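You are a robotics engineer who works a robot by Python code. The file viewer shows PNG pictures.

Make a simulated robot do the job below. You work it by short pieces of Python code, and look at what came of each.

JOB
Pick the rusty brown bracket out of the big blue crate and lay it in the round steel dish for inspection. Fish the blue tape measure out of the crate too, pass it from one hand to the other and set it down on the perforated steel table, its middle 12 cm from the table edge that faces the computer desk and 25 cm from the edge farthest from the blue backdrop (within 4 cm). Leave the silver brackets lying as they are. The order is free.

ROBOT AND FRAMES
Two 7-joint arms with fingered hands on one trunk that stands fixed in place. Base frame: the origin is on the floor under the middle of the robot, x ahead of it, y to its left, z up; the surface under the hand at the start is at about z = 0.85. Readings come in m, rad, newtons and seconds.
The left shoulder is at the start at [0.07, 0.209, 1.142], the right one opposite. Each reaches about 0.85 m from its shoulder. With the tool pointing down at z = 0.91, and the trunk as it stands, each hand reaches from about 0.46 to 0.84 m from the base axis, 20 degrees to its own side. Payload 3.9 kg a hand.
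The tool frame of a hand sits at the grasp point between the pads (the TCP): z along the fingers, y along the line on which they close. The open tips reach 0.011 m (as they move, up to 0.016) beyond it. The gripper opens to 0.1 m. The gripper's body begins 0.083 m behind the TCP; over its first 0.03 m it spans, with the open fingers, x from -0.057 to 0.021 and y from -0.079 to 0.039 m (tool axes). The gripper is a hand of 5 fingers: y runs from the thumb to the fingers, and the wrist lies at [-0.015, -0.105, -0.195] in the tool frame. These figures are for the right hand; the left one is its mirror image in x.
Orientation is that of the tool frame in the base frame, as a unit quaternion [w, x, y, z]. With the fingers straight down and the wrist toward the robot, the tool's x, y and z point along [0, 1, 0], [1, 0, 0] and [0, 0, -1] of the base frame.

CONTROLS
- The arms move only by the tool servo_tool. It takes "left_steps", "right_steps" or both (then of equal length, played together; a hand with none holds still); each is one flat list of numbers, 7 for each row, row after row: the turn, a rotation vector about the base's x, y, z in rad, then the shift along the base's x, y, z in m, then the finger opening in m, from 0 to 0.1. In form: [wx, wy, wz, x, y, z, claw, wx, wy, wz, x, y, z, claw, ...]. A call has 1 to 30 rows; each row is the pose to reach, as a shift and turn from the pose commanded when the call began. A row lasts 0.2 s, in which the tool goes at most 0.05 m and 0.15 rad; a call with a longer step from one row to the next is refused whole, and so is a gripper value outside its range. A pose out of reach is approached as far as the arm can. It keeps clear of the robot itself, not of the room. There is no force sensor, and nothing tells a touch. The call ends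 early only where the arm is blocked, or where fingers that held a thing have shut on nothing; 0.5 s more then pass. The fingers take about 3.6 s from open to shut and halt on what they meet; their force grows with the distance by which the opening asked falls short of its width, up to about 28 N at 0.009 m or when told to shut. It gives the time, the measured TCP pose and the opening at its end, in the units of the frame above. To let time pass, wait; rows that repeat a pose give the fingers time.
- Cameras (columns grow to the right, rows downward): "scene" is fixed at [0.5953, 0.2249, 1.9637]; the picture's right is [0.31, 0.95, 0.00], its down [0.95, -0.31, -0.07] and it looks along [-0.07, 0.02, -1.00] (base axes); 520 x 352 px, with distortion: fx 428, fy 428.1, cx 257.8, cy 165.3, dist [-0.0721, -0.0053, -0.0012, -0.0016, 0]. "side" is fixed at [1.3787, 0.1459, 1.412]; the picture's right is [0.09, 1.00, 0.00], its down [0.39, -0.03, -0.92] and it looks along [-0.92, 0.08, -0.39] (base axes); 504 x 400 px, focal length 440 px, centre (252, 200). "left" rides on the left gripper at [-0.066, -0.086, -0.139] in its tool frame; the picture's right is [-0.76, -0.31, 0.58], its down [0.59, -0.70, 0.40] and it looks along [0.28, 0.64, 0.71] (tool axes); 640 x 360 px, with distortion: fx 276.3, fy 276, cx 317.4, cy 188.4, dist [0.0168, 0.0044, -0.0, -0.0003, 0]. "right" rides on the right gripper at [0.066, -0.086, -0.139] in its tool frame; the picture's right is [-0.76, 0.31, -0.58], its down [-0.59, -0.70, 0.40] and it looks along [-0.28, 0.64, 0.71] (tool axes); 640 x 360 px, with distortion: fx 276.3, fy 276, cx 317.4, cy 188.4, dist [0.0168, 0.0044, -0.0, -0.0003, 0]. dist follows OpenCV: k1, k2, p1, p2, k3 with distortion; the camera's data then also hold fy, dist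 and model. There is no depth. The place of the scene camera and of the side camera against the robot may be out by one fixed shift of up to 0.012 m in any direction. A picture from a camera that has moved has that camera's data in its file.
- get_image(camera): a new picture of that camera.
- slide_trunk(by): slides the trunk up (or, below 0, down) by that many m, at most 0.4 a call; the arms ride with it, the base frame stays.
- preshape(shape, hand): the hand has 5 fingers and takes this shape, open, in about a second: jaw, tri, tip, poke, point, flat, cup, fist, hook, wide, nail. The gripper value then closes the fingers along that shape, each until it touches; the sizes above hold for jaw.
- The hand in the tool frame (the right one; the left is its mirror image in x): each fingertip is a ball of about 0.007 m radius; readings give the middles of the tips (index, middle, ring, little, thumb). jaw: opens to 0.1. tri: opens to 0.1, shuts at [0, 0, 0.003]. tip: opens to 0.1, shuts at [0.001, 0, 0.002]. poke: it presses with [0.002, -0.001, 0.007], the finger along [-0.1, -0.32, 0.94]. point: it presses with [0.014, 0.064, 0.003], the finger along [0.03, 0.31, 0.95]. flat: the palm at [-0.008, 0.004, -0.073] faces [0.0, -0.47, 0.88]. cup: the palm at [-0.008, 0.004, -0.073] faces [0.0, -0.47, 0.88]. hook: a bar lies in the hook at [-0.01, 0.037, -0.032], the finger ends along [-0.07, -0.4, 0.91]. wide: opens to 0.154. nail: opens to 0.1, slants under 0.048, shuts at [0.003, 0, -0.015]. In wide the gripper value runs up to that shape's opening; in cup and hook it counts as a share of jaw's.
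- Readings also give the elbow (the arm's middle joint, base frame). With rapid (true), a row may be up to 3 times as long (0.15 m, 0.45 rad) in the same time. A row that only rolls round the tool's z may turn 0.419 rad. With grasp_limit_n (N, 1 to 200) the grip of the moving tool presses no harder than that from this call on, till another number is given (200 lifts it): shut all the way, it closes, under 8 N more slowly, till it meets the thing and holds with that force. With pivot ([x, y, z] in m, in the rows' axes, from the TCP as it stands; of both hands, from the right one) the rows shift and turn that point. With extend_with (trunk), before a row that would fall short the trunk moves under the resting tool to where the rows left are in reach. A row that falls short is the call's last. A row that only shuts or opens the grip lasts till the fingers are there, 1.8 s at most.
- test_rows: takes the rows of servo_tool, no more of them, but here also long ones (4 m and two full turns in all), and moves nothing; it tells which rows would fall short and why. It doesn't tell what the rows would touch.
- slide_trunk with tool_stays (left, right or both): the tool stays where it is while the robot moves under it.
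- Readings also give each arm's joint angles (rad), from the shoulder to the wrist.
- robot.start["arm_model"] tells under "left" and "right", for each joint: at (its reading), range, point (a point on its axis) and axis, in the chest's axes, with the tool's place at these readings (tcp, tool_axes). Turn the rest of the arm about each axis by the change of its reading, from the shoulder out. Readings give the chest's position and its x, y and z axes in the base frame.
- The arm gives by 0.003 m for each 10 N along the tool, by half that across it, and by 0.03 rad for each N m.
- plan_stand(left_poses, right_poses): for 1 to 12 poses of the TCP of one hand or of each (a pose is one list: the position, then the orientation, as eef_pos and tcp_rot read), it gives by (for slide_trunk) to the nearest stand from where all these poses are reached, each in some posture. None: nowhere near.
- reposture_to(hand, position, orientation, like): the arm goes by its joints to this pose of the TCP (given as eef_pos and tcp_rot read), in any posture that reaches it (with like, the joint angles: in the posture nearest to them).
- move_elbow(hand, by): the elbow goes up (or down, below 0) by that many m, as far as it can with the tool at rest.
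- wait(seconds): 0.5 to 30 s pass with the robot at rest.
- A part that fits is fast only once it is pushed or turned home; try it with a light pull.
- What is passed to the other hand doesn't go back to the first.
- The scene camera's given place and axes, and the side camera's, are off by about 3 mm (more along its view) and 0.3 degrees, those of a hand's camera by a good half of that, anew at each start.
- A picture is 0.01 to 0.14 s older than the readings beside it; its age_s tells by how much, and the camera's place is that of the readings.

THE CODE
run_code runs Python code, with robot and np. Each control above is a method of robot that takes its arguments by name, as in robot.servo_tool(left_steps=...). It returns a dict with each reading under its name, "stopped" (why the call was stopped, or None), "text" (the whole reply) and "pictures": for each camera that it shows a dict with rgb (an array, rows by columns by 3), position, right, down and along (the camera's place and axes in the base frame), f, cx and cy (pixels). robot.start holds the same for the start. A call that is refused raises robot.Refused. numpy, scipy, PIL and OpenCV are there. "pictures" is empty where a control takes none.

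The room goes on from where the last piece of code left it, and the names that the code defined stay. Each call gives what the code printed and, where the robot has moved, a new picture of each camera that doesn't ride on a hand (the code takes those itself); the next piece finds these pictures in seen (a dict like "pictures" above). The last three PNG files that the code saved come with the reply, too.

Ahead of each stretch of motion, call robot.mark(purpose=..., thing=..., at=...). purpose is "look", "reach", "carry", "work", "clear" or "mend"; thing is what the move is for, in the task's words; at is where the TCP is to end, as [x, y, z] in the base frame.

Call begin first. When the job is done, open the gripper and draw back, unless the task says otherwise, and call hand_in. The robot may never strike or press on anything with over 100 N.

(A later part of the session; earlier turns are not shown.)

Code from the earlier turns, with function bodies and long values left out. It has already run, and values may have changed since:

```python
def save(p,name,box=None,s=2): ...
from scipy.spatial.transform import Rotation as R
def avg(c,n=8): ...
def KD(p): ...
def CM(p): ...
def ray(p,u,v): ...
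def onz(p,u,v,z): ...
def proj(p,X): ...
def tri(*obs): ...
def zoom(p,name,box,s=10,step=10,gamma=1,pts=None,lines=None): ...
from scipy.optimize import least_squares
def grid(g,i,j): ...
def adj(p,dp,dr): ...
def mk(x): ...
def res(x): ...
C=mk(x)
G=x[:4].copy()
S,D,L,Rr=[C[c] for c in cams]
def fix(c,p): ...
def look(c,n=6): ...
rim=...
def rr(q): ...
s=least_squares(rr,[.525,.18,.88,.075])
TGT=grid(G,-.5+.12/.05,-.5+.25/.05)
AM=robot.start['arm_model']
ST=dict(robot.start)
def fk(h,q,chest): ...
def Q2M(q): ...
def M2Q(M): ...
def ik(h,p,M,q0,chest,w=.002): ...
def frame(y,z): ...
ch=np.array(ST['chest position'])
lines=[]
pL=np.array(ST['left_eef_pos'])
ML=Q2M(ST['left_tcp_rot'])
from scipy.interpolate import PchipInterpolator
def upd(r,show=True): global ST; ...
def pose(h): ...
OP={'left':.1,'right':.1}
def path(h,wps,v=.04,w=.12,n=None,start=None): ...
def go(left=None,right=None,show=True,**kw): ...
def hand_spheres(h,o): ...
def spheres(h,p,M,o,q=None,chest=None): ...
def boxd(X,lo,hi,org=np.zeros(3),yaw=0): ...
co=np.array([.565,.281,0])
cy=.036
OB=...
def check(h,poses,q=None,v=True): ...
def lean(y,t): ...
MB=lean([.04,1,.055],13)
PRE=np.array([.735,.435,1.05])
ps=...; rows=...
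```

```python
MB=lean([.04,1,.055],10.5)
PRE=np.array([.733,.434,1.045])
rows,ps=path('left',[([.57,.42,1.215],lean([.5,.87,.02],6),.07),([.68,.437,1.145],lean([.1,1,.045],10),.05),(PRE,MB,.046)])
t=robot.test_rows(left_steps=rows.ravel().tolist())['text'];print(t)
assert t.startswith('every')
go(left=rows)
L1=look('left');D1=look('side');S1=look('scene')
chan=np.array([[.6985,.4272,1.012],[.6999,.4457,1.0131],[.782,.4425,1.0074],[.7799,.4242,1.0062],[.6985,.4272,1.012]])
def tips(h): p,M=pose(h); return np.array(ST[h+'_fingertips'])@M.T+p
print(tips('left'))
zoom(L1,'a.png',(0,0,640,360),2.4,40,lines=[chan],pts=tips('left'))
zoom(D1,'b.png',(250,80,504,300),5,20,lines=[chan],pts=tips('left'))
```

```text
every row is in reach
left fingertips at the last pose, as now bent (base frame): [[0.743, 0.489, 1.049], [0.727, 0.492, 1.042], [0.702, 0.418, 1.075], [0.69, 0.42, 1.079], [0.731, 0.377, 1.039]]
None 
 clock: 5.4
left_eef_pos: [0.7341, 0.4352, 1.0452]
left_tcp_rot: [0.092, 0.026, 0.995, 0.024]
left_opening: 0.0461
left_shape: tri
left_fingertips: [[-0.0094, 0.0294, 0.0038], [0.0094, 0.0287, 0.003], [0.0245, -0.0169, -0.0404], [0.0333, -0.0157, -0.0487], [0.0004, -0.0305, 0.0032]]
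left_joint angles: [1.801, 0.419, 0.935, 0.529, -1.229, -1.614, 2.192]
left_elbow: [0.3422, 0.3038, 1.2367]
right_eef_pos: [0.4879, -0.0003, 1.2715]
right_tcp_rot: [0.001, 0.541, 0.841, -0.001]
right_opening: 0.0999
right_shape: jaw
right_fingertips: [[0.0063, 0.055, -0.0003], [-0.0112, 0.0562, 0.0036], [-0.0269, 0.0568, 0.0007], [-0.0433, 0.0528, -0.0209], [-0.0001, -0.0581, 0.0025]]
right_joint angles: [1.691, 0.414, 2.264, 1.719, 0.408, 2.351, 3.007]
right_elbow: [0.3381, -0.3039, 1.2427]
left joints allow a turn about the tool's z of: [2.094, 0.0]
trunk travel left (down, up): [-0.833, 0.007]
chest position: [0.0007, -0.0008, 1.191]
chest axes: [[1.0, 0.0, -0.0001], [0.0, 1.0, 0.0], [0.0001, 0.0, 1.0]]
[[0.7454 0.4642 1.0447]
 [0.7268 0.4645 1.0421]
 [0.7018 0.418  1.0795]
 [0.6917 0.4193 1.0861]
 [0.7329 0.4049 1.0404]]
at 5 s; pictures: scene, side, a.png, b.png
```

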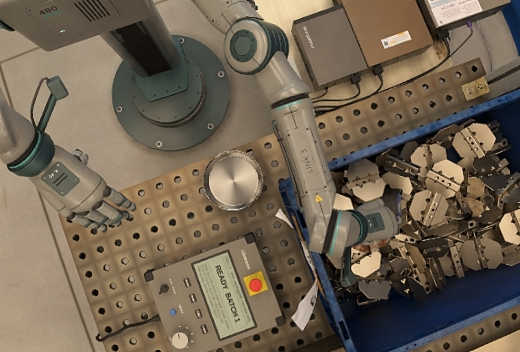

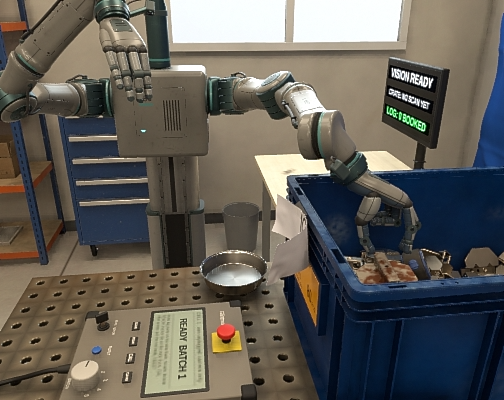

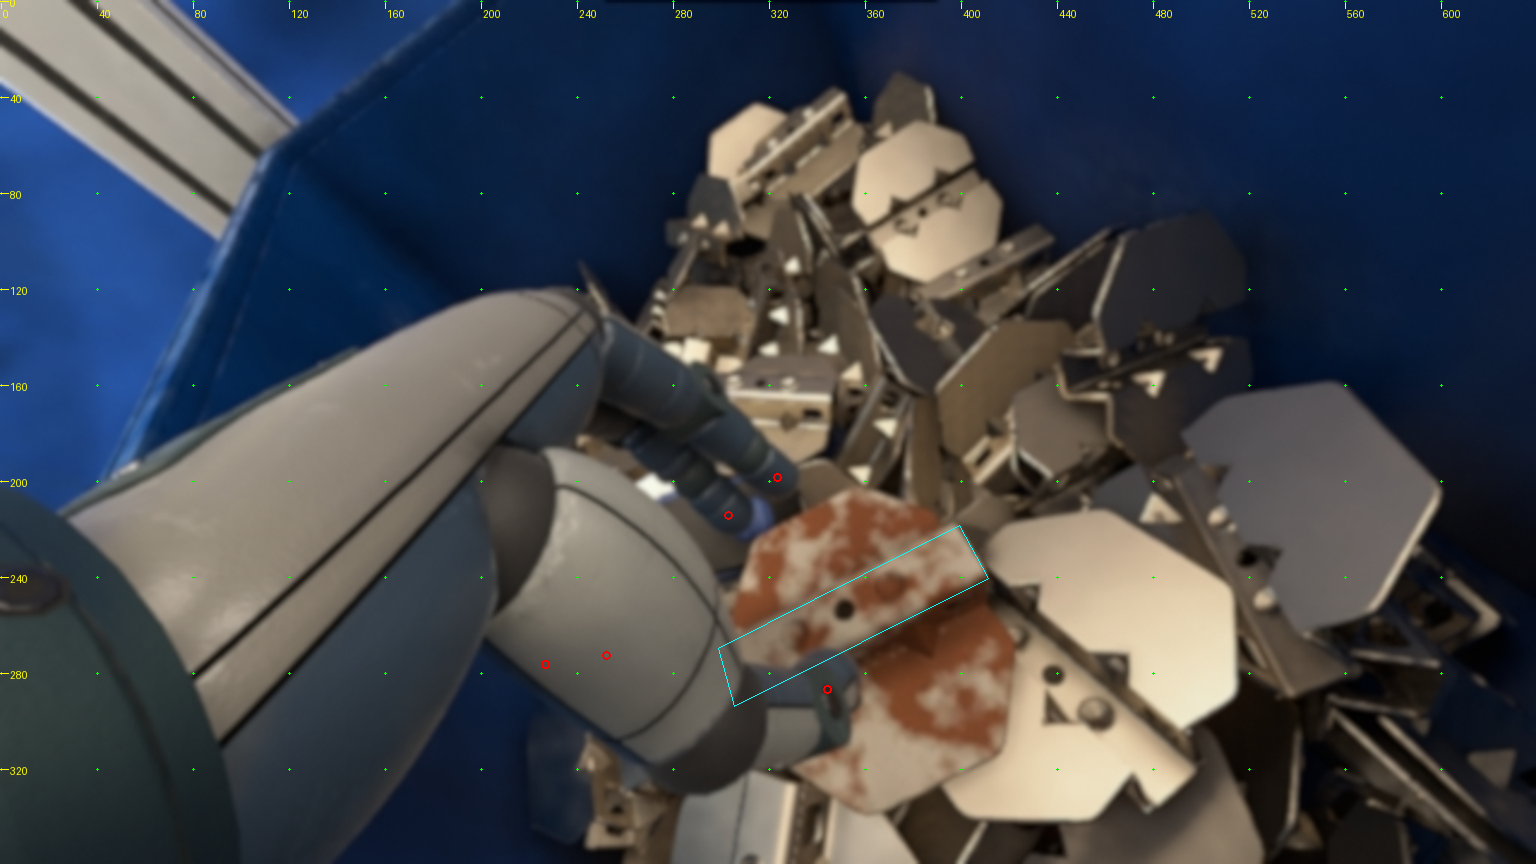

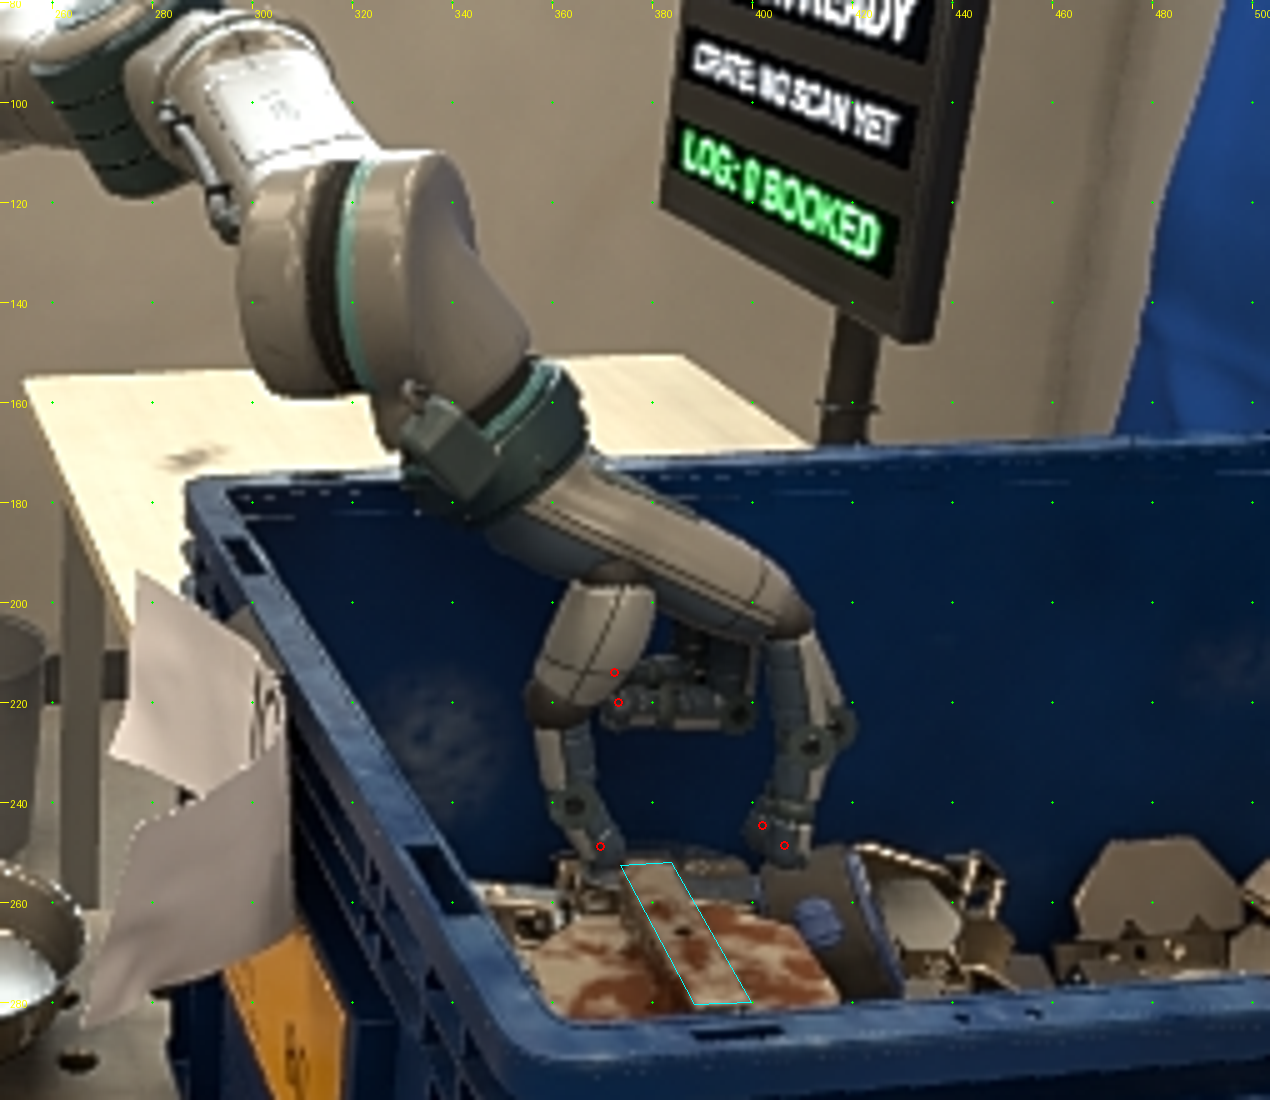

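```python
f=lambda u,v:(u/2.4-.5,v/2.4-.5)
print('hole',tri((S,369.8,233.5),(D,386,265.7),(L1,*f(844,609)),(L,368.5,89.7)))
print('R light',tri((S,356,243),(D,370.5,280),(L1,*f(950,708))))
print('R corner',tri((S,345.3,229),(D,355.5,270),(L1,*f(873,813))))
print('R far corner',tri((S,350,246),(L,398,81.5),(L1,*f(1003,753))))
print('R far corner2',tri((S,364,251.5),(L1,*f(1015,645))))
print('L corner',tri((S,386.5,217.5),(D,408.5,264.5),(L1,*f(751,541))))
print('L far corner',tri((S,391.5,234),(D,417.5,279),(L1,*f(851,490))))
print('L spot',tri((S,386.5,228.3),(D,410,273),(L1,*f(815,520))))
zoom(L1,'a.png',(280,180,460,350),7,10,gamma=.7,lines=[chan])
```

```text
hole (array([0.7404, 0.4353, 1.0103]), [0.0003, 0.0008, 0.0013, 0.0003])
R light (array([0.7527, 0.4039, 0.991 ]), [0.0014, 0.001, 0.0014])
R corner (array([0.7173, 0.3906, 0.9888]), [0.0007, 0.0006, 0.0012])
R far corner (array([0.7571, 0.3896, 0.9838]), [0.0006, 0.0003, 0.0003])
R far corner2 (array([0.7776, 0.414 , 0.9842]), [0.0016, 0.0016])
L corner (array([0.7202, 0.4854, 0.998 ]), [0.0011, 0.0007, 0.0014])
L far corner (array([0.7599, 0.4852, 0.9929]), [0.0007, 0.0005, 0.0007])
L spot (array([0.7438, 0.4787, 0.9958]), [0.0008, 0.0011, 0.0016])
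at 5 s; pictures: a.png
```

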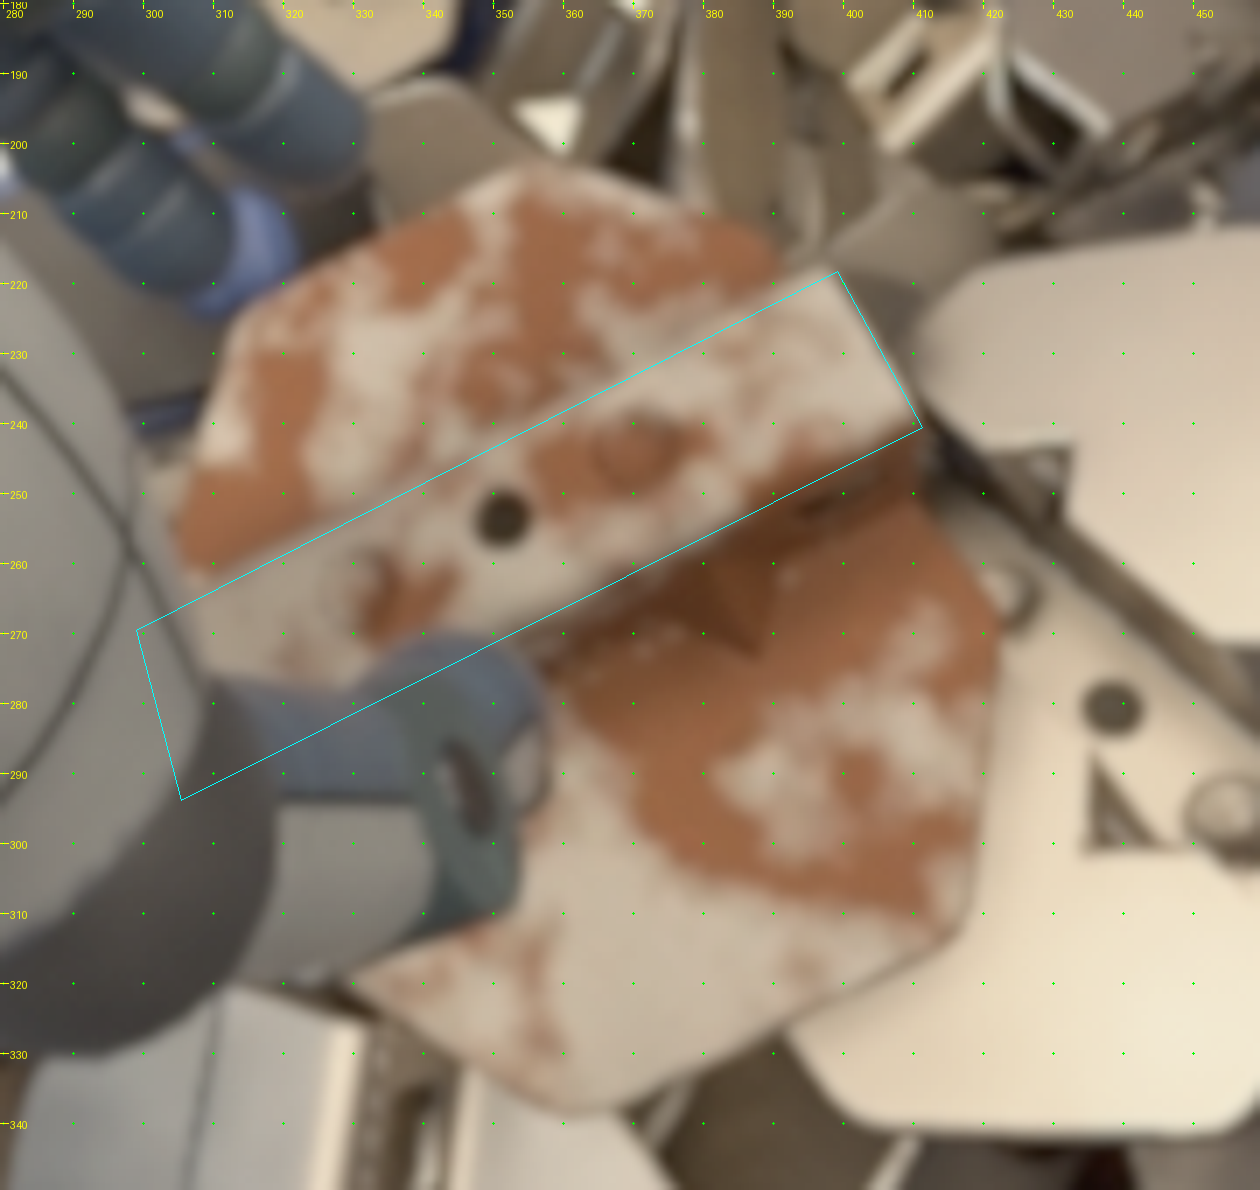

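```python
MB=lean([.04,1,.065],10.5)
rows,ps=path('left',[([.7375,.4358,1.005],MB,.04)],v=.014)
check('left',ps[-1:])
t=robot.test_rows(left_steps=rows.ravel().tolist())['text'];print(t)
assert t.startswith('every')
r=go(left=rows,show=False); print(r['stopped'],pose('left'),tips('left'),ST['left_elbow'])
if r['stopped'] is None and np.linalg.norm(pose('left')[0]-[.7375,.4358,1.005])<.003:
    go(left=[[0,0,0,0,0,0,0]],grasp_limit_n=16)
    print(tips('left'))
L2=look('left');D2=look('side')
zoom(L2,'a.png',(160,100,520,360),4,40,lines=[chan],pts=tips('left'))
zoom(D2,'b.png',(280,130,480,300),6,20,lines=[chan],pts=tips('left'))
```

```text
[0.738 0.436 1.005] [ 1.72  0.38  0.92  0.46 -1.25 -1.54  2.19] err 0.0000 rightwall 0.020 50 elb [0.35 0.29 1.21]
every row is in reach
left fingertips at the last pose, as now bent (base frame): [[0.746, 0.465, 1.004], [0.729, 0.465, 1.002], [0.704, 0.417, 1.038], [0.694, 0.418, 1.046], [0.735, 0.405, 1.0]]
None (array([0.7359, 0.4355, 1.007 ]), array([[-0.9811,  0.0361,  0.1902],
       [ 0.0475,  0.9973,  0.0557],
       [-0.1877,  0.0637, -0.9802]])) [[0.7465 0.4627 1.0064]
 [0.7292 0.4635 1.0038]
 [0.7041 0.4176 1.041 ]
 [0.6934 0.4187 1.0475]
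 [0.7354 0.4073 1.0029]] [0.3444, 0.2985, 1.2164]
None 
 clock: 9.1
left_eef_pos: [0.734, 0.4345, 1.004]
left_tcp_rot: [0.094, 0.022, 0.995, 0.031]
left_opening: 0.0167
left_shape: tri
left_fingertips: [[-0.0085, 0.0137, 0.0034], [0.0085, 0.0148, 0.0036], [0.0229, -0.0192, -0.0467], [0.0304, -0.017, -0.0567], [0.0001, -0.0152, 0.0013]]
left_joint angles: [1.731, 0.393, 0.895, 0.497, -1.243, -1.545, 2.213]
left_elbow: [0.3444, 0.2985, 1.2164]
right_eef_pos: [0.4866, -0.0009, 1.2717]
right_tcp_rot: [0.001, 0.541, 0.841, -0.001]
right_opening: 0.0999
right_shape: jaw
right_fingertips: [[0.0063, 0.055, -0.0003], [-0.0112, 0.0562, 0.0036], [-0.0269, 0.0568, 0.0007], [-0.0433, 0.0528, -0.0209], [-0.0001, -0.0581, 0.0025]]
right_joint angles: [1.691, 0.414, 2.264, 1.719, 0.408, 2.351, 3.007]
right_elbow: [0.3381, -0.3039, 1.2427]
left joints allow a turn about the tool's z of: [2.094, 0.0]
trunk travel left (down, up): [-0.833, 0.007]
chest position: [0.0004, -0.0003, 1.1912]
chest axes: [[1.0, 0.0, 0.0003], [0.0, 1.0, 0.0001], [-0.0003, -0.0001, 1.0]]
[[0.7435 0.4479 1.0031]
 [0.7269 0.4499 0.9999]
 [0.702  0.4138 1.0443]
 [0.6928 0.4158 1.0528]
 [0.7336 0.4194 1.0017]]
at 9 s; pictures: scene, side, a.png, b.png
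```

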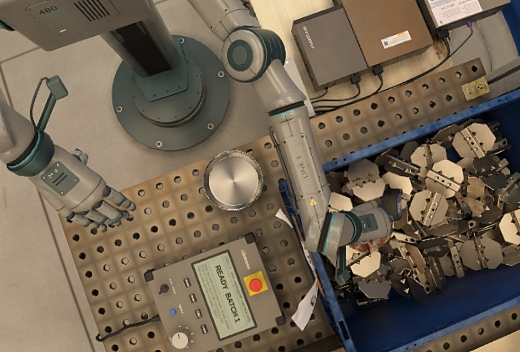

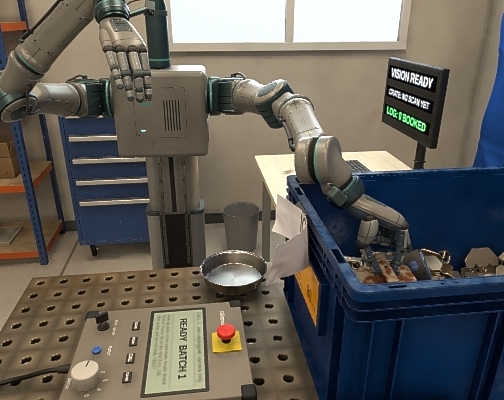

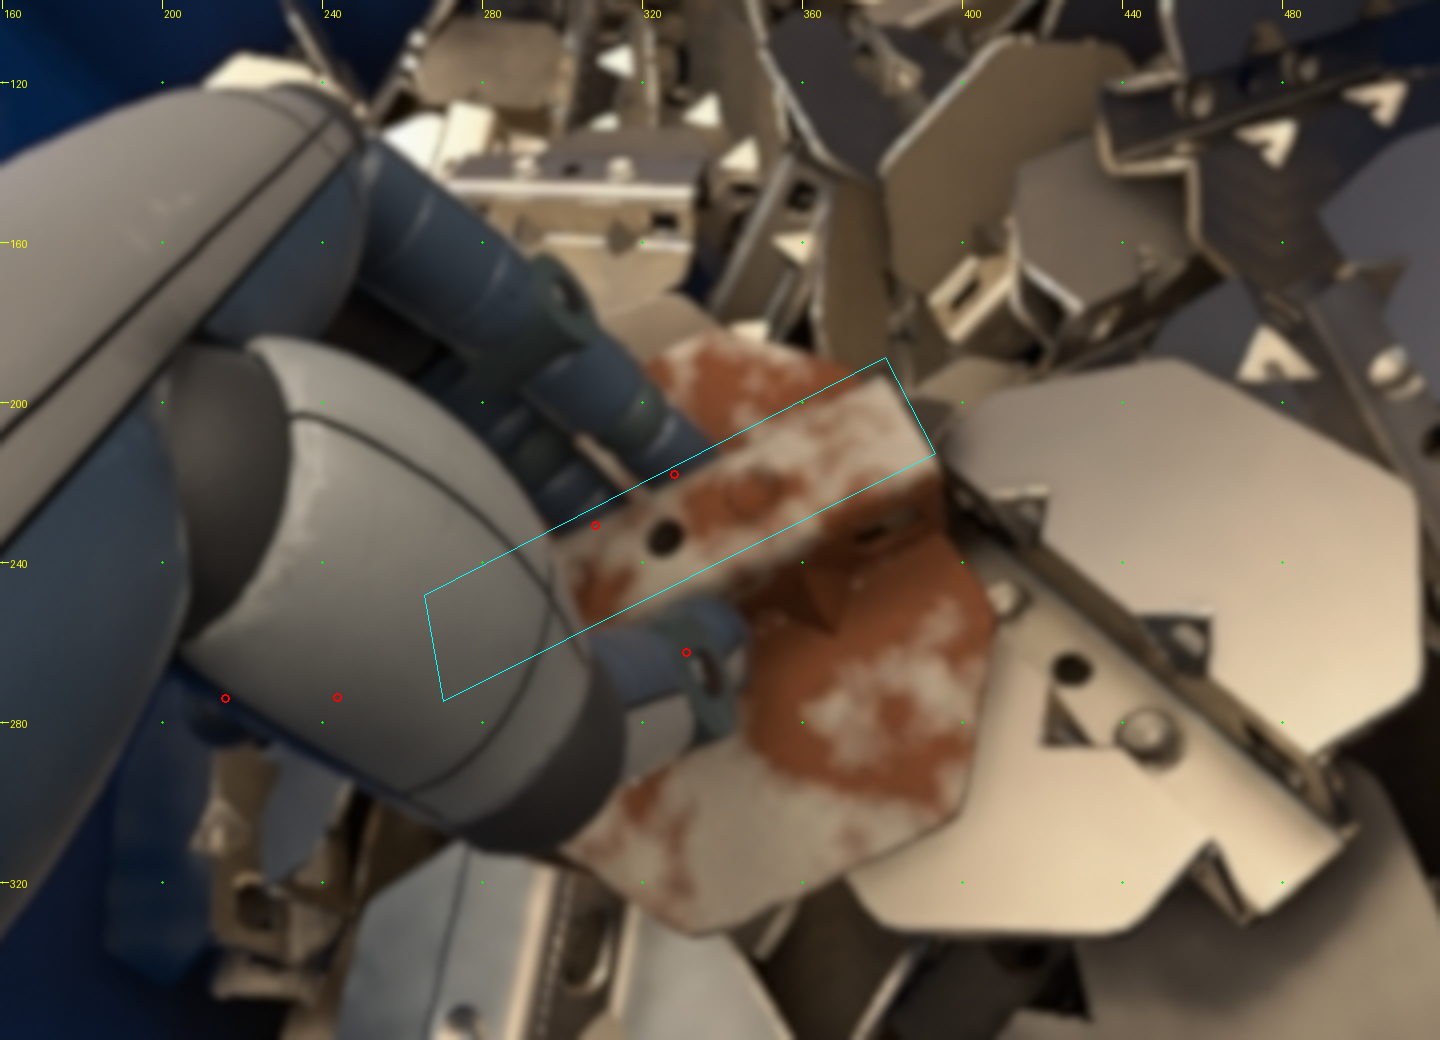

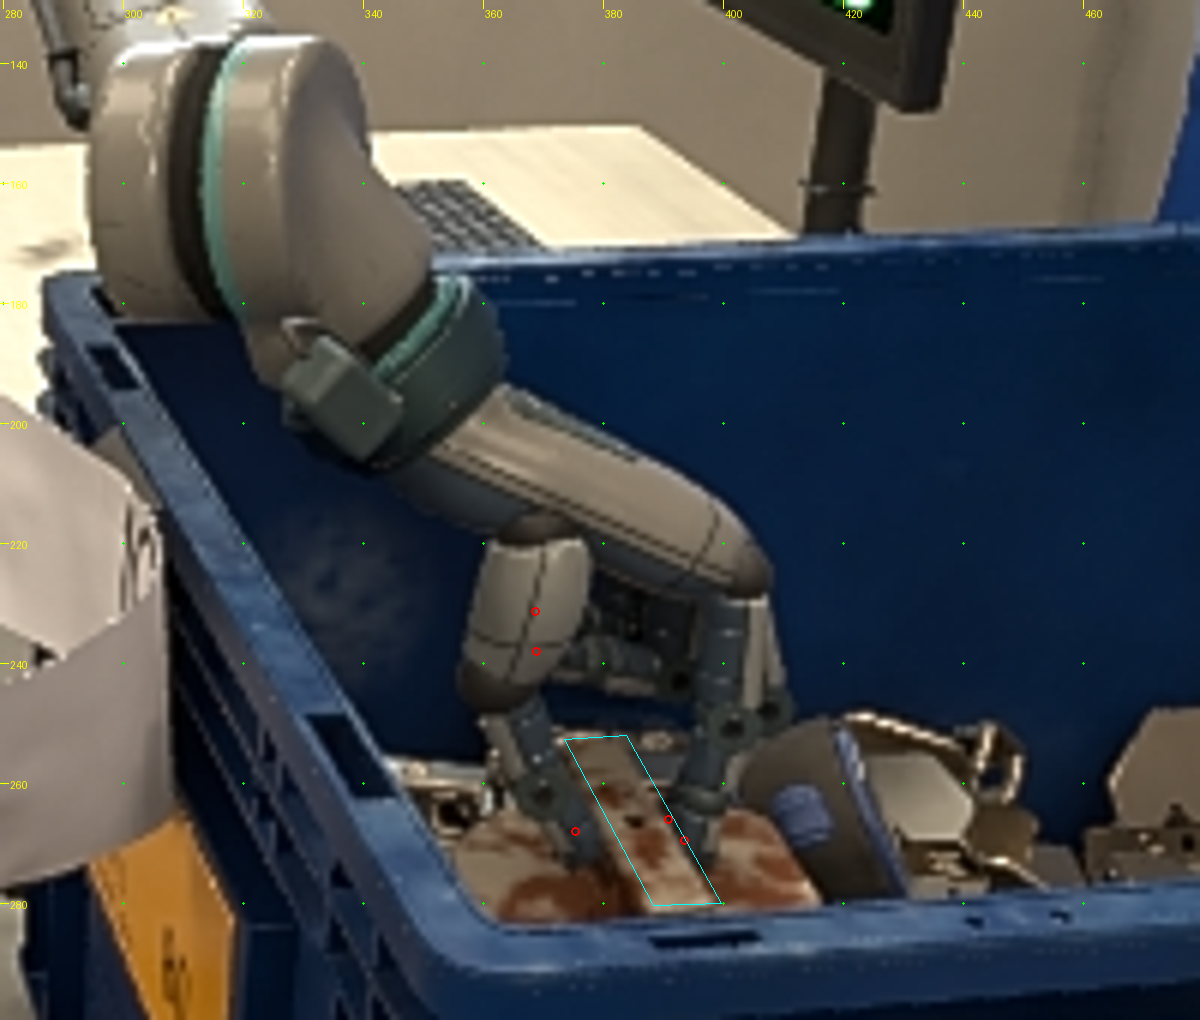

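```python
pG,MG=pose('left')
robot.mark(purpose='carry',thing='rusty brown bracket',at=[.525,.18,.866])
rows,ps=path('left',[(pG+[.001,-.011,.018],MG,0),(pG+[-.008,-.018,.065],MG,0)],v=.011)
go(left=rows,show=False); print(ST['stopped'],pose('left'),ST['left_opening'],ST['left_fingertips'])
L3=look('left');D3=look('side');S3=look('scene')
p,M=pose('left'); ch3=(chan-pG+[0,-.002,0])@MG@M.T+p
zoom(L3,'a.png',(160,100,520,360),4,20,lines=[ch3])
zoom(D3,'b.png',(330,190,470,300),10,10,lines=[ch3],gamma=.7)
```

```text
None (array([0.7256, 0.417 , 1.0695]), array([[-0.9815,  0.036 ,  0.1883],
       [ 0.0476,  0.9972,  0.0577],
       [-0.1857,  0.0656, -0.9804]])) 0.0167 [[-0.0085, 0.0137, 0.0034], [0.0085, 0.0148, 0.0036], [0.0229, -0.0184, -0.0551], [0.0309, -0.0174, -0.0632], [0.0006, -0.015, 0.0015]]
at 11 s; pictures: scene, side, a.png, b.png
```

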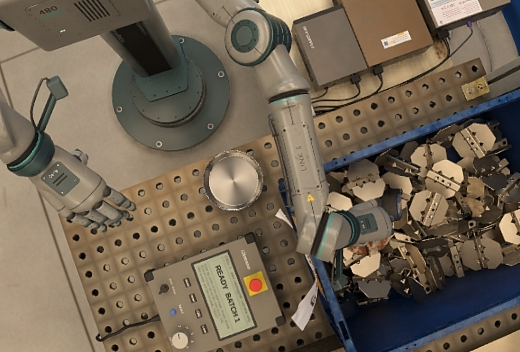

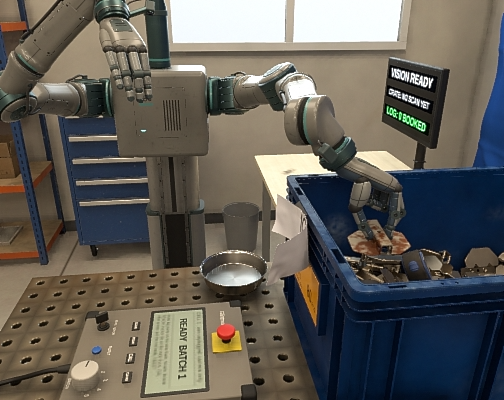

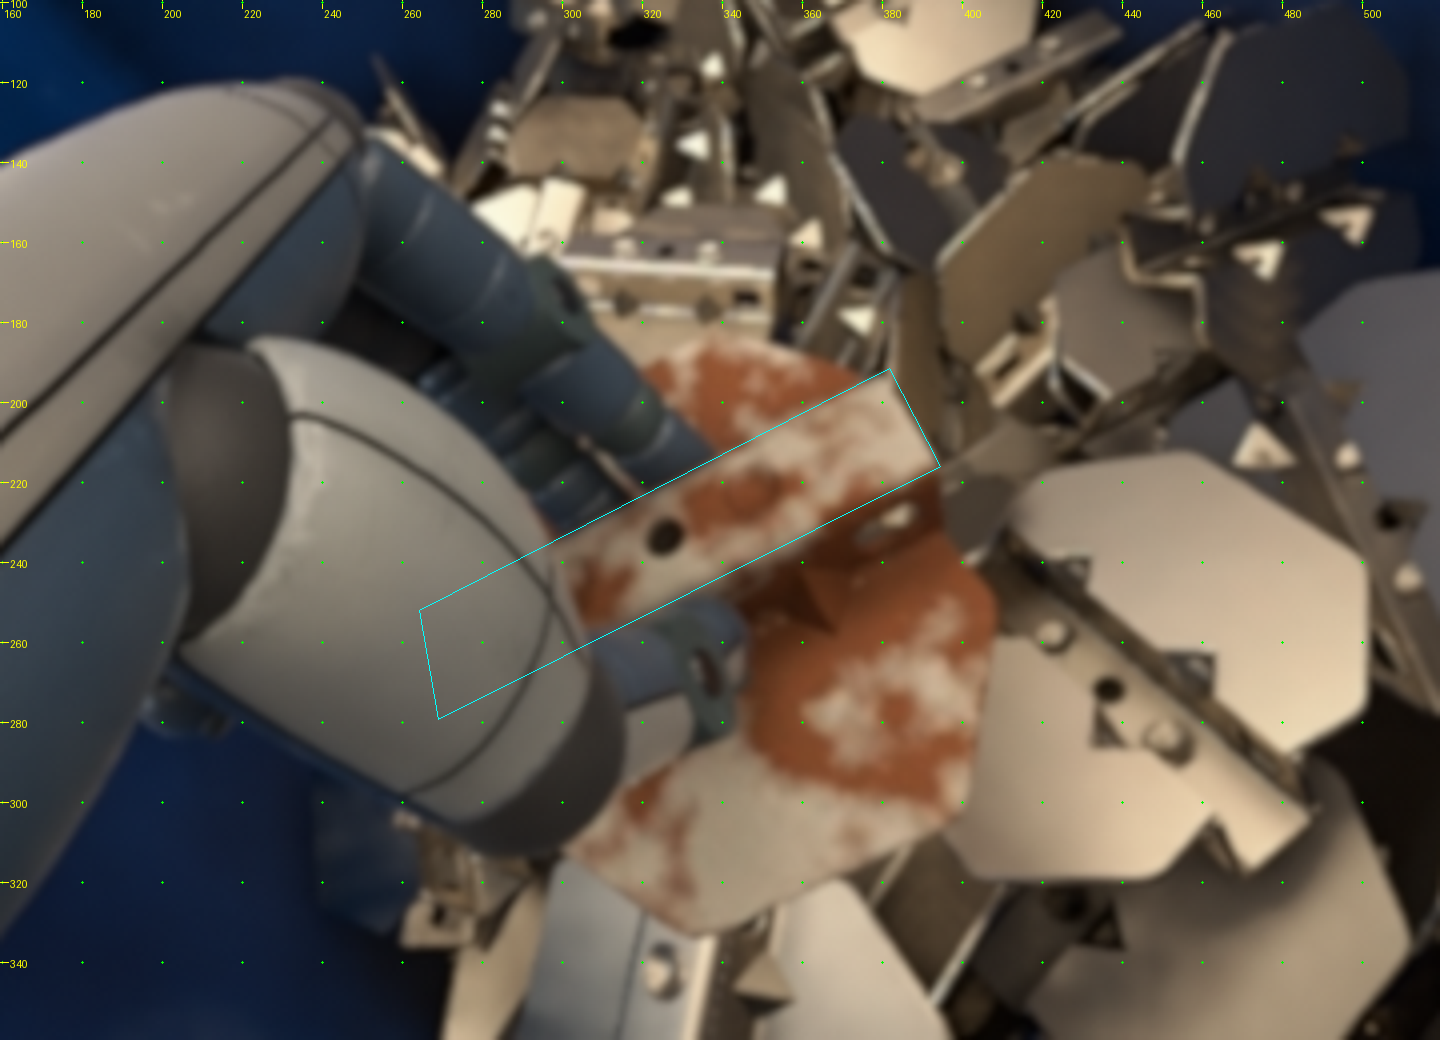

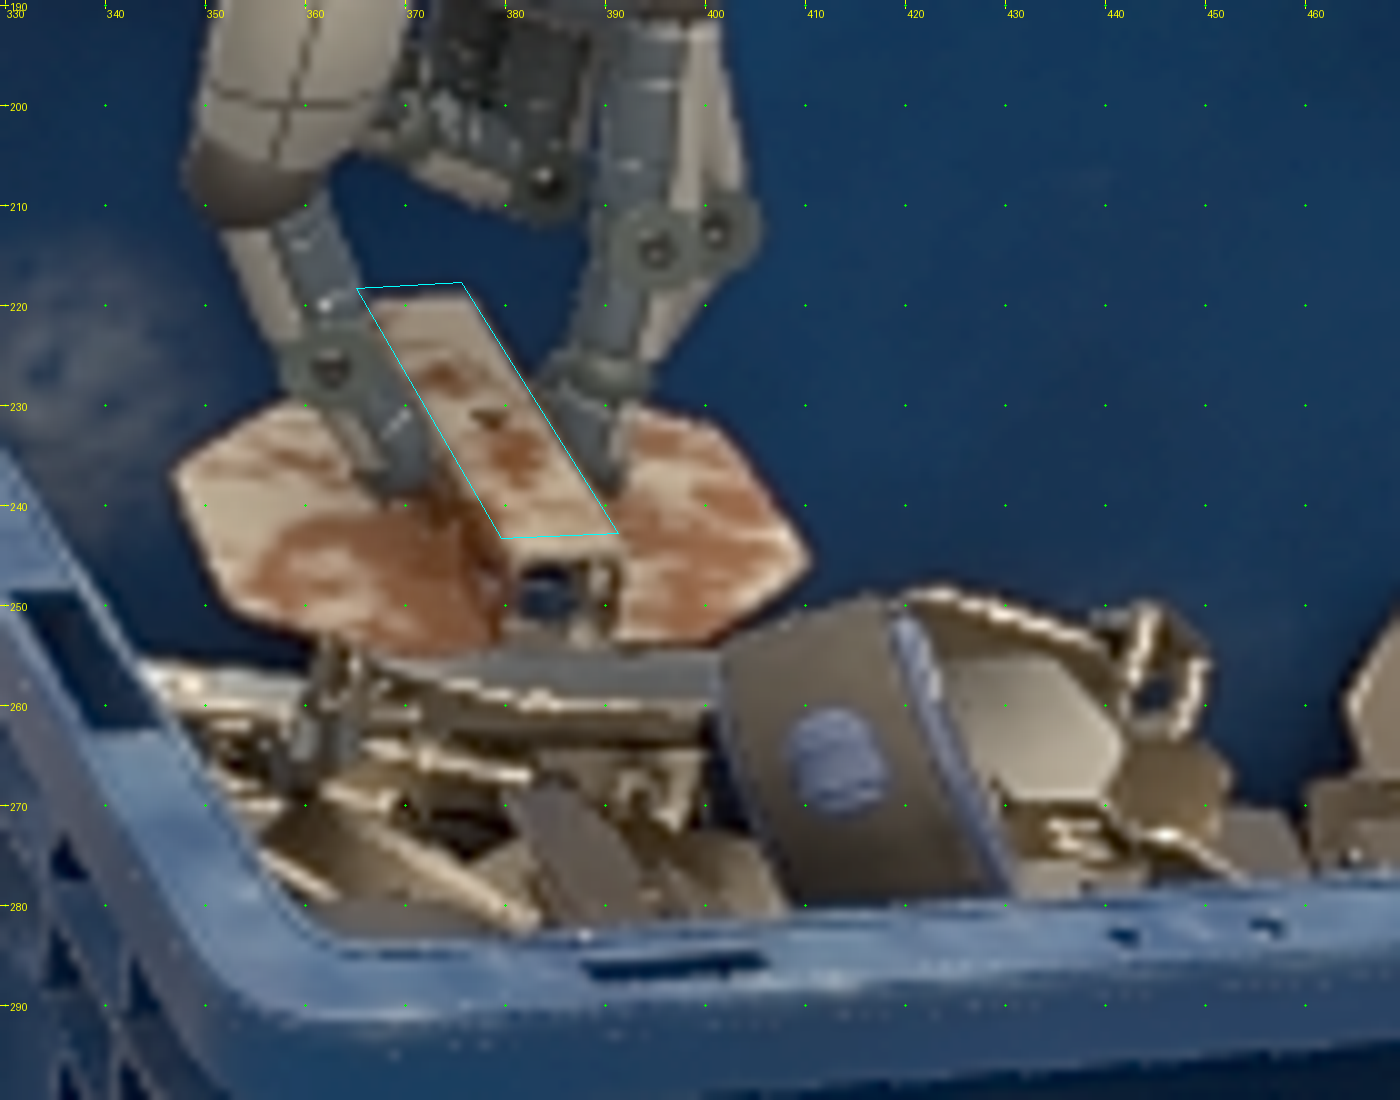

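```python
f=lambda u,v:(160+u/4-.5,100+v/4-.5)
W=[tri((L3,*f(697,937)),(D3,346.7,236.8)),tri((L3,*f(961,817)),(D3,352,250)),tri((L3,*f(724,338)),(D3,410.5,245.7)),tri((L3,*f(997,612)),(D3,370,255)),tri((L3,*f(665,536)),(D3,378.2,231.2)),tri((L3,*f(887,375)),(D3,391.5,244.6)),tri((L3,*f(935,460)),(D3,380,245))]
print(W)
p,M=pose('left'); W=np.array([w[0] for w in W]); c=W[:4].mean(0); n=np.linalg.svd(W[:4]-c)[2][2]; n*=np.sign(n[2]); print(n,(W[4]-c)@n,(p-c)@n)
nb=(n+np.array([.09,-.08,1]));nb/=np.linalg.norm(nb)
cb=M.T@(W[4]-nb*.0215); nt=M.T@nb; print(cb,nt)
def align(a,b): v=np.cross(a,b); return R.from_rotvec(v/np.linalg.norm(v)*np.arctan2(np.linalg.norm(v),a@b)).as_matrix()
Rz=lambda d:R.from_rotvec([0,0,np.radians(d)]).as_matrix()
Mlev=align(nb,np.array([0,0,1.]))@M
MD=Rz(-62)@Mlev; pD=np.array([.525,.18,.8515])-MD@cb; print(pD,MD)
rows,ps=path('left',[([.685,.39,1.15],Rz(-12)@Mlev,0),([.61,.31,1.18],Rz(-40)@Mlev,0),([.53,.205,1.165],MD,0),([.515,.175,1.07],MD,0),(pD+[0,0,.055],MD,0)])
q,As=check('left',ps)
pr,Mr=pose('right');AR=spheres('right',pr,Mr,.1,ST['right_joint angles'],np.array(ST['chest position']))
def dist(A,B): return (np.linalg.norm(A[:,None,:3]-B[None,:,:3],axis=2)-A[:,None,3]-B[None,:,3]).min()
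ang=np.linspace(0,2*np.pi,24)
for A,(p_,M_,o) in zip(As,ps):
    ring=p_+M_@cb+.054*np.c_[np.cos(ang),np.sin(ang),0*ang]
    print('%.3f'%dist(A,AR),'%.3f'%min(boxd(ring,np.array(b[0]),np.array(b[1]),*b[2:]).min() for b in OB.values()),end=' | ')
print(robot.test_rows(left_steps=rows.ravel().tolist())['text'])
```

```text
[(array([0.7082, 0.3717, 1.052 ]), [0.0005, 0.0005]), (array([0.7481, 0.3697, 1.0484]), [0.0008, 0.0008]), (array([0.7531, 0.4655, 1.0535]), [0.0012, 0.0012]), (array([0.7676, 0.3927, 1.0487]), [0.0, 0.0]), (array([0.7315, 0.4173, 1.0729]), [0.0005, 0.0005]), (array([0.7729, 0.4243, 1.0695]), [0.0003, 0.0003]), (array([0.7715, 0.4066, 1.0691]), [0.001, 0.001])]
[ 0.0768 -0.0546  0.9955] 0.020221896754162694 0.016399999256983586
[-0.8915  0.5128 -0.8693] [-0.2694  0.0014 -0.963 ]
[-0.2088  0.5157 -0.2266] [[-0.4233  0.898   0.1197]
 [ 0.865   0.4399 -0.2414]
 [-0.2694  0.0014 -0.963 ]]
[0.72  0.414 1.084] [ 1.94  0.51  0.94  0.78 -1.23 -1.71  2.33] err 0.0000 rightwall 0.058 33 elb [0.32 0.33 1.27]
[0.709 0.407 1.112] [ 2.04  0.6   0.95  0.95 -1.24 -1.72  2.34] err 0.0000 rightwall 0.066 32 elb [0.3  0.35 1.29]
[0.692 0.395 1.143] [ 2.15  0.71  0.98  1.13 -1.26 -1.72  2.32] err 0.0000 near 0.065 21 elb [0.28 0.38 1.31]
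[0.674 0.381 1.157] [ 2.22  0.79  0.99  1.28 -1.27 -1.72  2.28] err 0.0000 near 0.058 21 elb [0.26 0.4  1.31]
[0.657 0.364 1.168] [ 2.27  0.87  1.02  1.41 -1.28 -1.71  2.22] err 0.0000 near 0.056 21 elb [0.24 0.41 1.31]
[0.639 0.344 1.175] [ 2.31  0.94  1.04  1.53 -1.29 -1.7   2.15] err 0.0000 near 0.054 14 elb [0.22 0.43 1.31]
[0.621 0.322 1.179] [ 2.34  1.    1.07  1.64 -1.28 -1.69  2.08] err 0.0000 near 0.049 14 elb [0.21 0.44 1.3 ]
[0.599 0.297 1.18 ] [ 2.36  1.06  1.09  1.76 -1.27 -1.67  2.02] err 0.0000 near 0.045 14 elb [0.2  0.45 1.3 ]
[0.571 0.262 1.177] [ 2.38  1.11  1.12  1.89 -1.26 -1.64  1.96] err 0.0000 near 0.043 14 elb [0.18 0.46 1.29]
[0.545 0.227 1.172] [ 2.39  1.15  1.14  2.01 -1.24 -1.61  1.92] err 0.0000 near 0.051 14 elb [0.18 0.46 1.29]
[0.529 0.203 1.164] [ 2.39  1.14  1.15  2.08 -1.24 -1.6   1.95] err 0.0000 near 0.065 15 elb [0.18 0.46 1.29]
[0.523 0.187 1.134] [ 2.36  1.13  1.12  2.15 -1.32 -1.56  2.03] err 0.0000 near 0.059 23 elb [0.18 0.46 1.29]
[0.518 0.176 1.089] [ 2.29  1.13  1.08  2.22 -1.46 -1.49  2.1 ] err 0.0000 near 0.051 25 elb [0.19 0.46 1.28]
[0.511 0.175 1.051] [ 2.22  1.16  1.03  2.27 -1.59 -1.45  2.16] err 0.0000 near 0.057 25 elb [0.19 0.46 1.26]
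[0.502 0.175 1.016] [ 2.16  1.17  0.99  2.32 -1.72 -1.41  2.21] err 0.0000 near 0.064 25 elb [0.19 0.47 1.25]
[0.493 0.175 0.98 ] [ 2.09  1.18  0.94  2.34 -1.86 -1.37  2.27] err 0.0000 near 0.071 25 elb [0.19 0.47 1.24]
[0.484 0.175 0.945] [ 2.02  1.18  0.89  2.36 -2.   -1.34  2.33] err 0.0000 near 0.079 25 elb [0.2  0.47 1.23]
[0.474 0.176 0.91 ] [ 1.93  1.17  0.85  2.36 -2.14 -1.31  2.41] err 0.0000 table 0.046 14 elb [0.2  0.47 1.22]
[0.463 0.176 0.874] [ 1.84  1.15  0.81  2.35 -2.28 -1.29  2.49] err 0.0000 table 0.010 14 elb [0.21 0.46 1.21]
[0.452 0.177 0.839] [ 1.75  1.12  0.78  2.32 -2.42 -1.27  2.57] err 0.0000 table -0.018 7 elb [0.22 0.46 1.2 ]
[0.44  0.178 0.804] [ 1.65  1.08  0.76  2.28 -2.54 -1.26  2.66] err 0.0000 table -0.026 2 elb [0.23 0.45 1.18]
[0.428 0.179 0.769] [ 1.55  1.03  0.74  2.22 -2.65 -1.25  2.75] err 0.0000 table -0.018 4 elb [0.23 0.45 1.17]
[0.415 0.181 0.735] [ 1.44  0.99  0.73  2.16 -2.75 -1.25  2.84] err 0.0000 table -0.005 4 elb [0.24 0.44 1.15]
[0.401 0.183 0.7  ] [ 1.34  0.93  0.73  2.08 -2.84 -1.26  2.93] err 0.0000 table 0.009 4 elb [0.25 0.43 1.13]
[0.387 0.185 0.665] [ 1.26  0.86  0.72  1.99 -2.86 -1.27  3.  ] err 0.0052 table 0.023 4 elb [0.26 0.41 1.11]
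[0.372 0.188 0.631] [ 1.14  0.81  0.77  1.9  -2.86 -1.28  3.  ] err 0.0137 table 0.040 5 elb [0.26 0.4  1.08]
[0.357 0.191 0.597] [ 1.04  0.76  0.81  1.8  -2.86 -1.27  3.  ] err 0.0220 table 0.062 37 elb [0.25 0.39 1.06]
[0.341 0.195 0.563] [ 0.94  0.7   0.84  1.68 -2.86 -1.25  3.  ] err 0.0303 table 0.091 37 elb [0.25 0.38 1.04]
[0.324 0.199 0.529] [ 0.86  0.64  0.85  1.56 -2.86 -1.22  3.  ] err 0.0384 table 0.125 37 elb [0.24 0.36 1.02]
[0.307 0.204 0.495] [ 0.78  0.57  0.86  1.42 -2.86 -1.17  3.  ] err 0.0462 table 0.160 55 elb [0.24 0.35 1.  ]
[0.289 0.21  0.461] [ 0.7   0.48  0.85  1.26 -2.86 -1.11  3.  ] err 0.0537 table 0.167 54 elb [0.23 0.32 0.97]
[0.27  0.216 0.428] [ 0.61  0.39  0.83  1.06 -2.86 -1.02  3.  ] err 0.0607 table 0.180 54 elb [0.21 0.3  0.95]
[0.251 0.223 0.394] [ 0.48  0.25  0.78  0.76 -2.86 -0.88  3.  ] err 0.0665 table 0.202 54 elb [0.18 0.26 0.93]
[0.231 0.231 0.361] [ 0.17 -0.02  0.6   0.03 -2.86 -0.5   3.  ] err 0.0643 table 0.253 60 elb [0.09 0.19 0.9 ]
[0.211 0.239 0.328] [ 0.14 -0.    0.59  0.03 -2.86 -0.47  3.  ] err 0.0768 table 0.266 59 elb [0.09 0.19 0.9 ]
[0.19  0.249 0.295] [ 0.13  0.02  0.59  0.05 -2.86 -0.46  3.  ] err 0.0972 table 0.277 59 elb [0.08 0.2  0.9 ]
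[0.168 0.259 0.263] [ 0.13  0.04  0.59  0.1  -2.86 -0.46  3.  ] err 0.1219 table 0.287 58 elb [0.08 0.21 0.9 ]
[0.146 0.27  0.23 ] [ 0.11  0.06  0.59  0.12 -2.86 -0.46  3.  ] err 0.1491 table 0.297 58 elb [0.08 0.21 0.9 ]
[0.122 0.282 0.198] [ 0.1   0.08  0.59  0.13 -2.86 -0.45  3.  ] err 0.1780 table 0.306 54 elb [0.07 0.22 0.9 ]
[0.099 0.295 0.166] [ 0.08  0.09  0.59  0.14 -2.86 -0.44  3.  ] err 0.2082 table 0.313 54 elb [0.07 0.22 0.9 ]
[0.074 0.309 0.134] [ 0.06  0.11  0.59  0.15 -2.86 -0.43  3.  ] err 0.2394 table 0.321 54 elb [0.06 0.22 0.9 ]
[0.049 0.325 0.102] [ 0.04  0.12  0.58  0.15 -2.86 -0.43  3.  ] err 0.2715 table 0.329 54 elb [0.06 0.23 0.9 ]
[0.023 0.341 0.071] [ 0.02  0.13  0.58  0.15 -2.86 -0.42  3.  ] err 0.3044 table 0.337 54 elb [0.05 0.23 0.9 ]
[-0.003  0.358  0.04 ] [ 0.    0.15  0.58  0.16 -2.86 -0.41  3.  ] err 0.3381 table 0.344 54 elb [0.05 0.24 0.9 ]
[-0.031  0.377  0.009] [-0.02  0.16  0.59  0.16 -2.86 -0.41  3.  ] err 0.3726 table 0.350 64 elb [0.04 0.24 0.9 ]
[-0.059  0.397 -0.022] [-0.03  0.17  0.59  0.16 -2.86 -0.4   3.  ] err 0.4079 table 0.355 64 elb [0.04 0.24 0.91]
[-0.087  0.418 -0.052] [-0.05  0.19  0.59  0.16 -2.86 -0.4   3.  ] err 0.4439 table 0.360 64 elb [0.03 0.25 0.91]
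[-0.117  0.44  -0.082] [-0.07  0.2   0.59  0.16 -2.86 -0.39  3.  ] err 0.4808 table 0.365 64 elb [0.03 0.25 0.91]
[-0.147  0.464 -0.112] [-0.09  0.22  0.59  0.17 -2.86 -0.39  3.  ] err 0.5184 table 0.370 64 elb [0.02 0.26 0.91]
[-0.177  0.489 -0.142] [-0.1   0.23  0.6   0.17 -2.86 -0.38  3.  ] err 0.5569 table 0.374 64 elb [0.02 0.26 0.91]
[-0.198  0.507 -0.162] [-0.12  0.24  0.6   0.17 -2.86 -0.38  3.  ] err 0.5831 table 0.378 64 elb [0.01 0.26 0.91]
[-0.209  0.516 -0.172] [-0.12  0.25  0.6   0.17 -2.86 -0.38  3.  ] err 0.5963 table 0.379 64 elb [0.01 0.26 0.91]
0.240 1.114 | 0.237 1.141 | 0.230 1.175 | 0.223 1.192 | 0.216 1.205 | 0.210 1.212 | 0.185 1.210 | 0.159 1.204 | 0.132 1.204 | 0.113 1.213 | 0.099 1.217 | 0.095 1.193 | 0.096 1.154 | 0.112 1.119 | 0.135 1.085 | 0.159 1.051 | 0.186 1.018 | 0.215 0.984 | 0.247 0.951 | 0.279 0.917 | 0.313 0.884 | 0.347 0.851 | 0.367 0.818 | 0.367 0.785 | 0.365 0.752 | 0.368 0.719 | 0.370 0.685 | 0.373 0.651 | 0.375 0.617 | 0.377 0.583 | 0.379 0.549 | 0.382 0.515 | 0.386 0.481 | 0.375 0.448 | 0.377 0.416 | 0.378 0.384 | 0.381 0.352 | 0.382 0.322 | 0.384 0.293 | 0.385 0.265 | 0.387 0.239 | 0.388 0.213 | 0.389 0.190 | 0.391 0.170 | 0.392 0.151 | 0.394 0.126 | 0.395 0.096 | 0.396 0.066 | 0.398 0.041 | 0.399 0.051 | 0.400 0.060 | 0.400 0.055 | Traceback (most recent call last):
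  File "code13", line 20, in <module>
    print(robot.test_rows(left_steps=rows.ravel().tolist())['text'])
          ~~~~~~~~~~~~~~~^^^^^^^^^^^^^^^^^^^^^^^^^^^^^^^^^^
Refused: steps must be a list of 7 to 210 entries
at 11 s; pictures: none, as the robot has not moved
```

```python
cb=M.T@(W[4]-nb*.0215-p); pD=np.array([.525,.18,.8515])-MD@cb; print(cb,pD)
assert np.linalg.norm(pD-[.525,.18,.869])<.012
rows,ps=path('left',[([.685,.39,1.15],Rz(-12)@Mlev,0),([.61,.31,1.18],Rz(-40)@Mlev,0),([.53,.205,1.165],MD,0),([.517,.18,1.07],MD,0),(pD+[0,0,.045],MD,0)])
q,As=check('left',ps); cl=[]
for A,(p_,M_,o) in zip(As,ps):
    ring=p_+M_@cb+.054*np.c_[np.cos(ang),np.sin(ang),0*ang]
    cl.append([dist(A,AR),min(boxd(ring,np.array(b[0]),np.array(b[1]),*b[2:]).min() for b in OB.values())])
print(np.min(cl,0)); t=robot.test_rows(left_steps=rows.ravel().tolist())['text'];print(t)
assert t.startswith('every') and np.min(cl)>.03
go(left=rows,show=False); print(ST['stopped'],pose('left'),ST['left_opening'],ST['left_joint angles'])
L4=look('left');D4=look('side');S4=look('scene');R4=look('right')
circ=lambda c,r:np.array(c)+r*np.c_[np.cos(ang),np.sin(ang),0*ang]
p,M=pose('left');ch4=(chan-pG+[0,-.002,0])@MG@M.T+p
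zoom(L4,'a.png',(0,0,640,360),2.4,40,lines=[ch4,circ([.525,.18,.891],.0745),circ([.525,.18,.8515],.0637)])
zoom(D4,'b.png',(170,170,310,310),8,10,lines=[ch4],gamma=.8)
zoom(S4,'c.png',(320,155,440,275),10,10,gamma=.7)
```

```text
[-0.0006  0.0007  0.0185] [0.5219 0.1847 0.8691]
[0.72  0.414 1.083] [ 1.94  0.51  0.94  0.78 -1.23 -1.71  2.33] err 0.0000 rightwall 0.058 33 elb [0.32 0.33 1.27]
[0.709 0.408 1.11 ] [ 2.04  0.6   0.95  0.94 -1.24 -1.72  2.34] err 0.0000 rightwall 0.065 32 elb [0.3  0.35 1.29]
[0.693 0.396 1.141] [ 2.15  0.7   0.97  1.12 -1.25 -1.72  2.32] err 0.0000 near 0.065 21 elb [0.28 0.38 1.31]
[0.676 0.383 1.156] [ 2.21  0.78  0.99  1.27 -1.27 -1.72  2.29] err 0.0000 near 0.059 21 elb [0.26 0.4  1.31]
[0.66  0.367 1.166] [ 2.26  0.86  1.01  1.39 -1.28 -1.71  2.23] err 0.0000 near 0.056 21 elb [0.24 0.41 1.31]
[0.643 0.348 1.174] [ 2.3   0.92  1.04  1.51 -1.29 -1.7   2.17] err 0.0000 near 0.055 14 elb [0.22 0.42 1.31]
[0.625 0.327 1.179] [ 2.34  0.98  1.06  1.62 -1.28 -1.69  2.1 ] err 0.0000 near 0.050 14 elb [0.21 0.44 1.31]
[0.605 0.304 1.18 ] [ 2.36  1.04  1.09  1.73 -1.28 -1.67  2.04] err 0.0000 near 0.046 14 elb [0.2  0.44 1.3 ]
[0.579 0.272 1.178] [ 2.38  1.1   1.11  1.86 -1.26 -1.65  1.98] err 0.0000 near 0.043 14 elb [0.19 0.45 1.29]
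[0.552 0.237 1.174] [ 2.39  1.14  1.14  1.98 -1.24 -1.62  1.93] err 0.0000 near 0.046 14 elb [0.18 0.46 1.29]
[0.533 0.21  1.167] [ 2.39  1.15  1.15  2.06 -1.24 -1.6   1.93] err 0.0000 near 0.063 15 elb [0.18 0.46 1.29]
[0.525 0.195 1.15 ] [ 2.38  1.14  1.13  2.12 -1.28 -1.58  1.99] err 0.0000 near 0.064 23 elb [0.18 0.46 1.29]
[0.519 0.184 1.108] [ 2.32  1.15  1.09  2.2  -1.4  -1.52  2.06] err 0.0000 near 0.051 24 elb [0.18 0.46 1.28]
[0.517 0.18  1.066] [ 2.25  1.16  1.05  2.24 -1.54 -1.46  2.12] err 0.0000 near 0.049 25 elb [0.19 0.46 1.27]
[0.517 0.18  1.029] [ 2.17  1.16  1.    2.26 -1.67 -1.4   2.15] err 0.0000 near 0.049 25 elb [0.19 0.46 1.26]
[0.518 0.181 0.991] [ 2.1   1.15  0.96  2.26 -1.81 -1.33  2.2 ] err 0.0000 near 0.048 25 elb [0.2  0.46 1.25]
[0.519 0.182 0.953] [ 2.01  1.13  0.93  2.24 -1.95 -1.27  2.24] err 0.0000 near 0.046 25 elb [0.21 0.46 1.24]
[0.521 0.184 0.927] [ 1.95  1.11  0.9   2.21 -2.04 -1.23  2.28] err 0.0000 near 0.044 25 elb [0.22 0.46 1.23]
[0.522 0.185 0.914] [ 1.92  1.1   0.89  2.2  -2.08 -1.21  2.29] err 0.0000 near 0.042 25 elb [0.22 0.46 1.23]
[0.097  0.0299]
every row is in reach
left fingertips at the last pose, as now bent (base frame): [[0.54, 0.183, 0.913], [0.534, 0.198, 0.909], [0.491, 0.209, 0.961], [0.488, 0.219, 0.967], [0.51, 0.178, 0.912]]
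Traceback (most recent call last):
  File "code14", line 10, in <module>
    assert t.startswith('every') and np.min(cl)>.03
           ^^^^^^^^^^^^^^^^^^^^^^^^^^^^^^^^^^^^^^^^
AssertionError
at 11 s; pictures: scene, side
```

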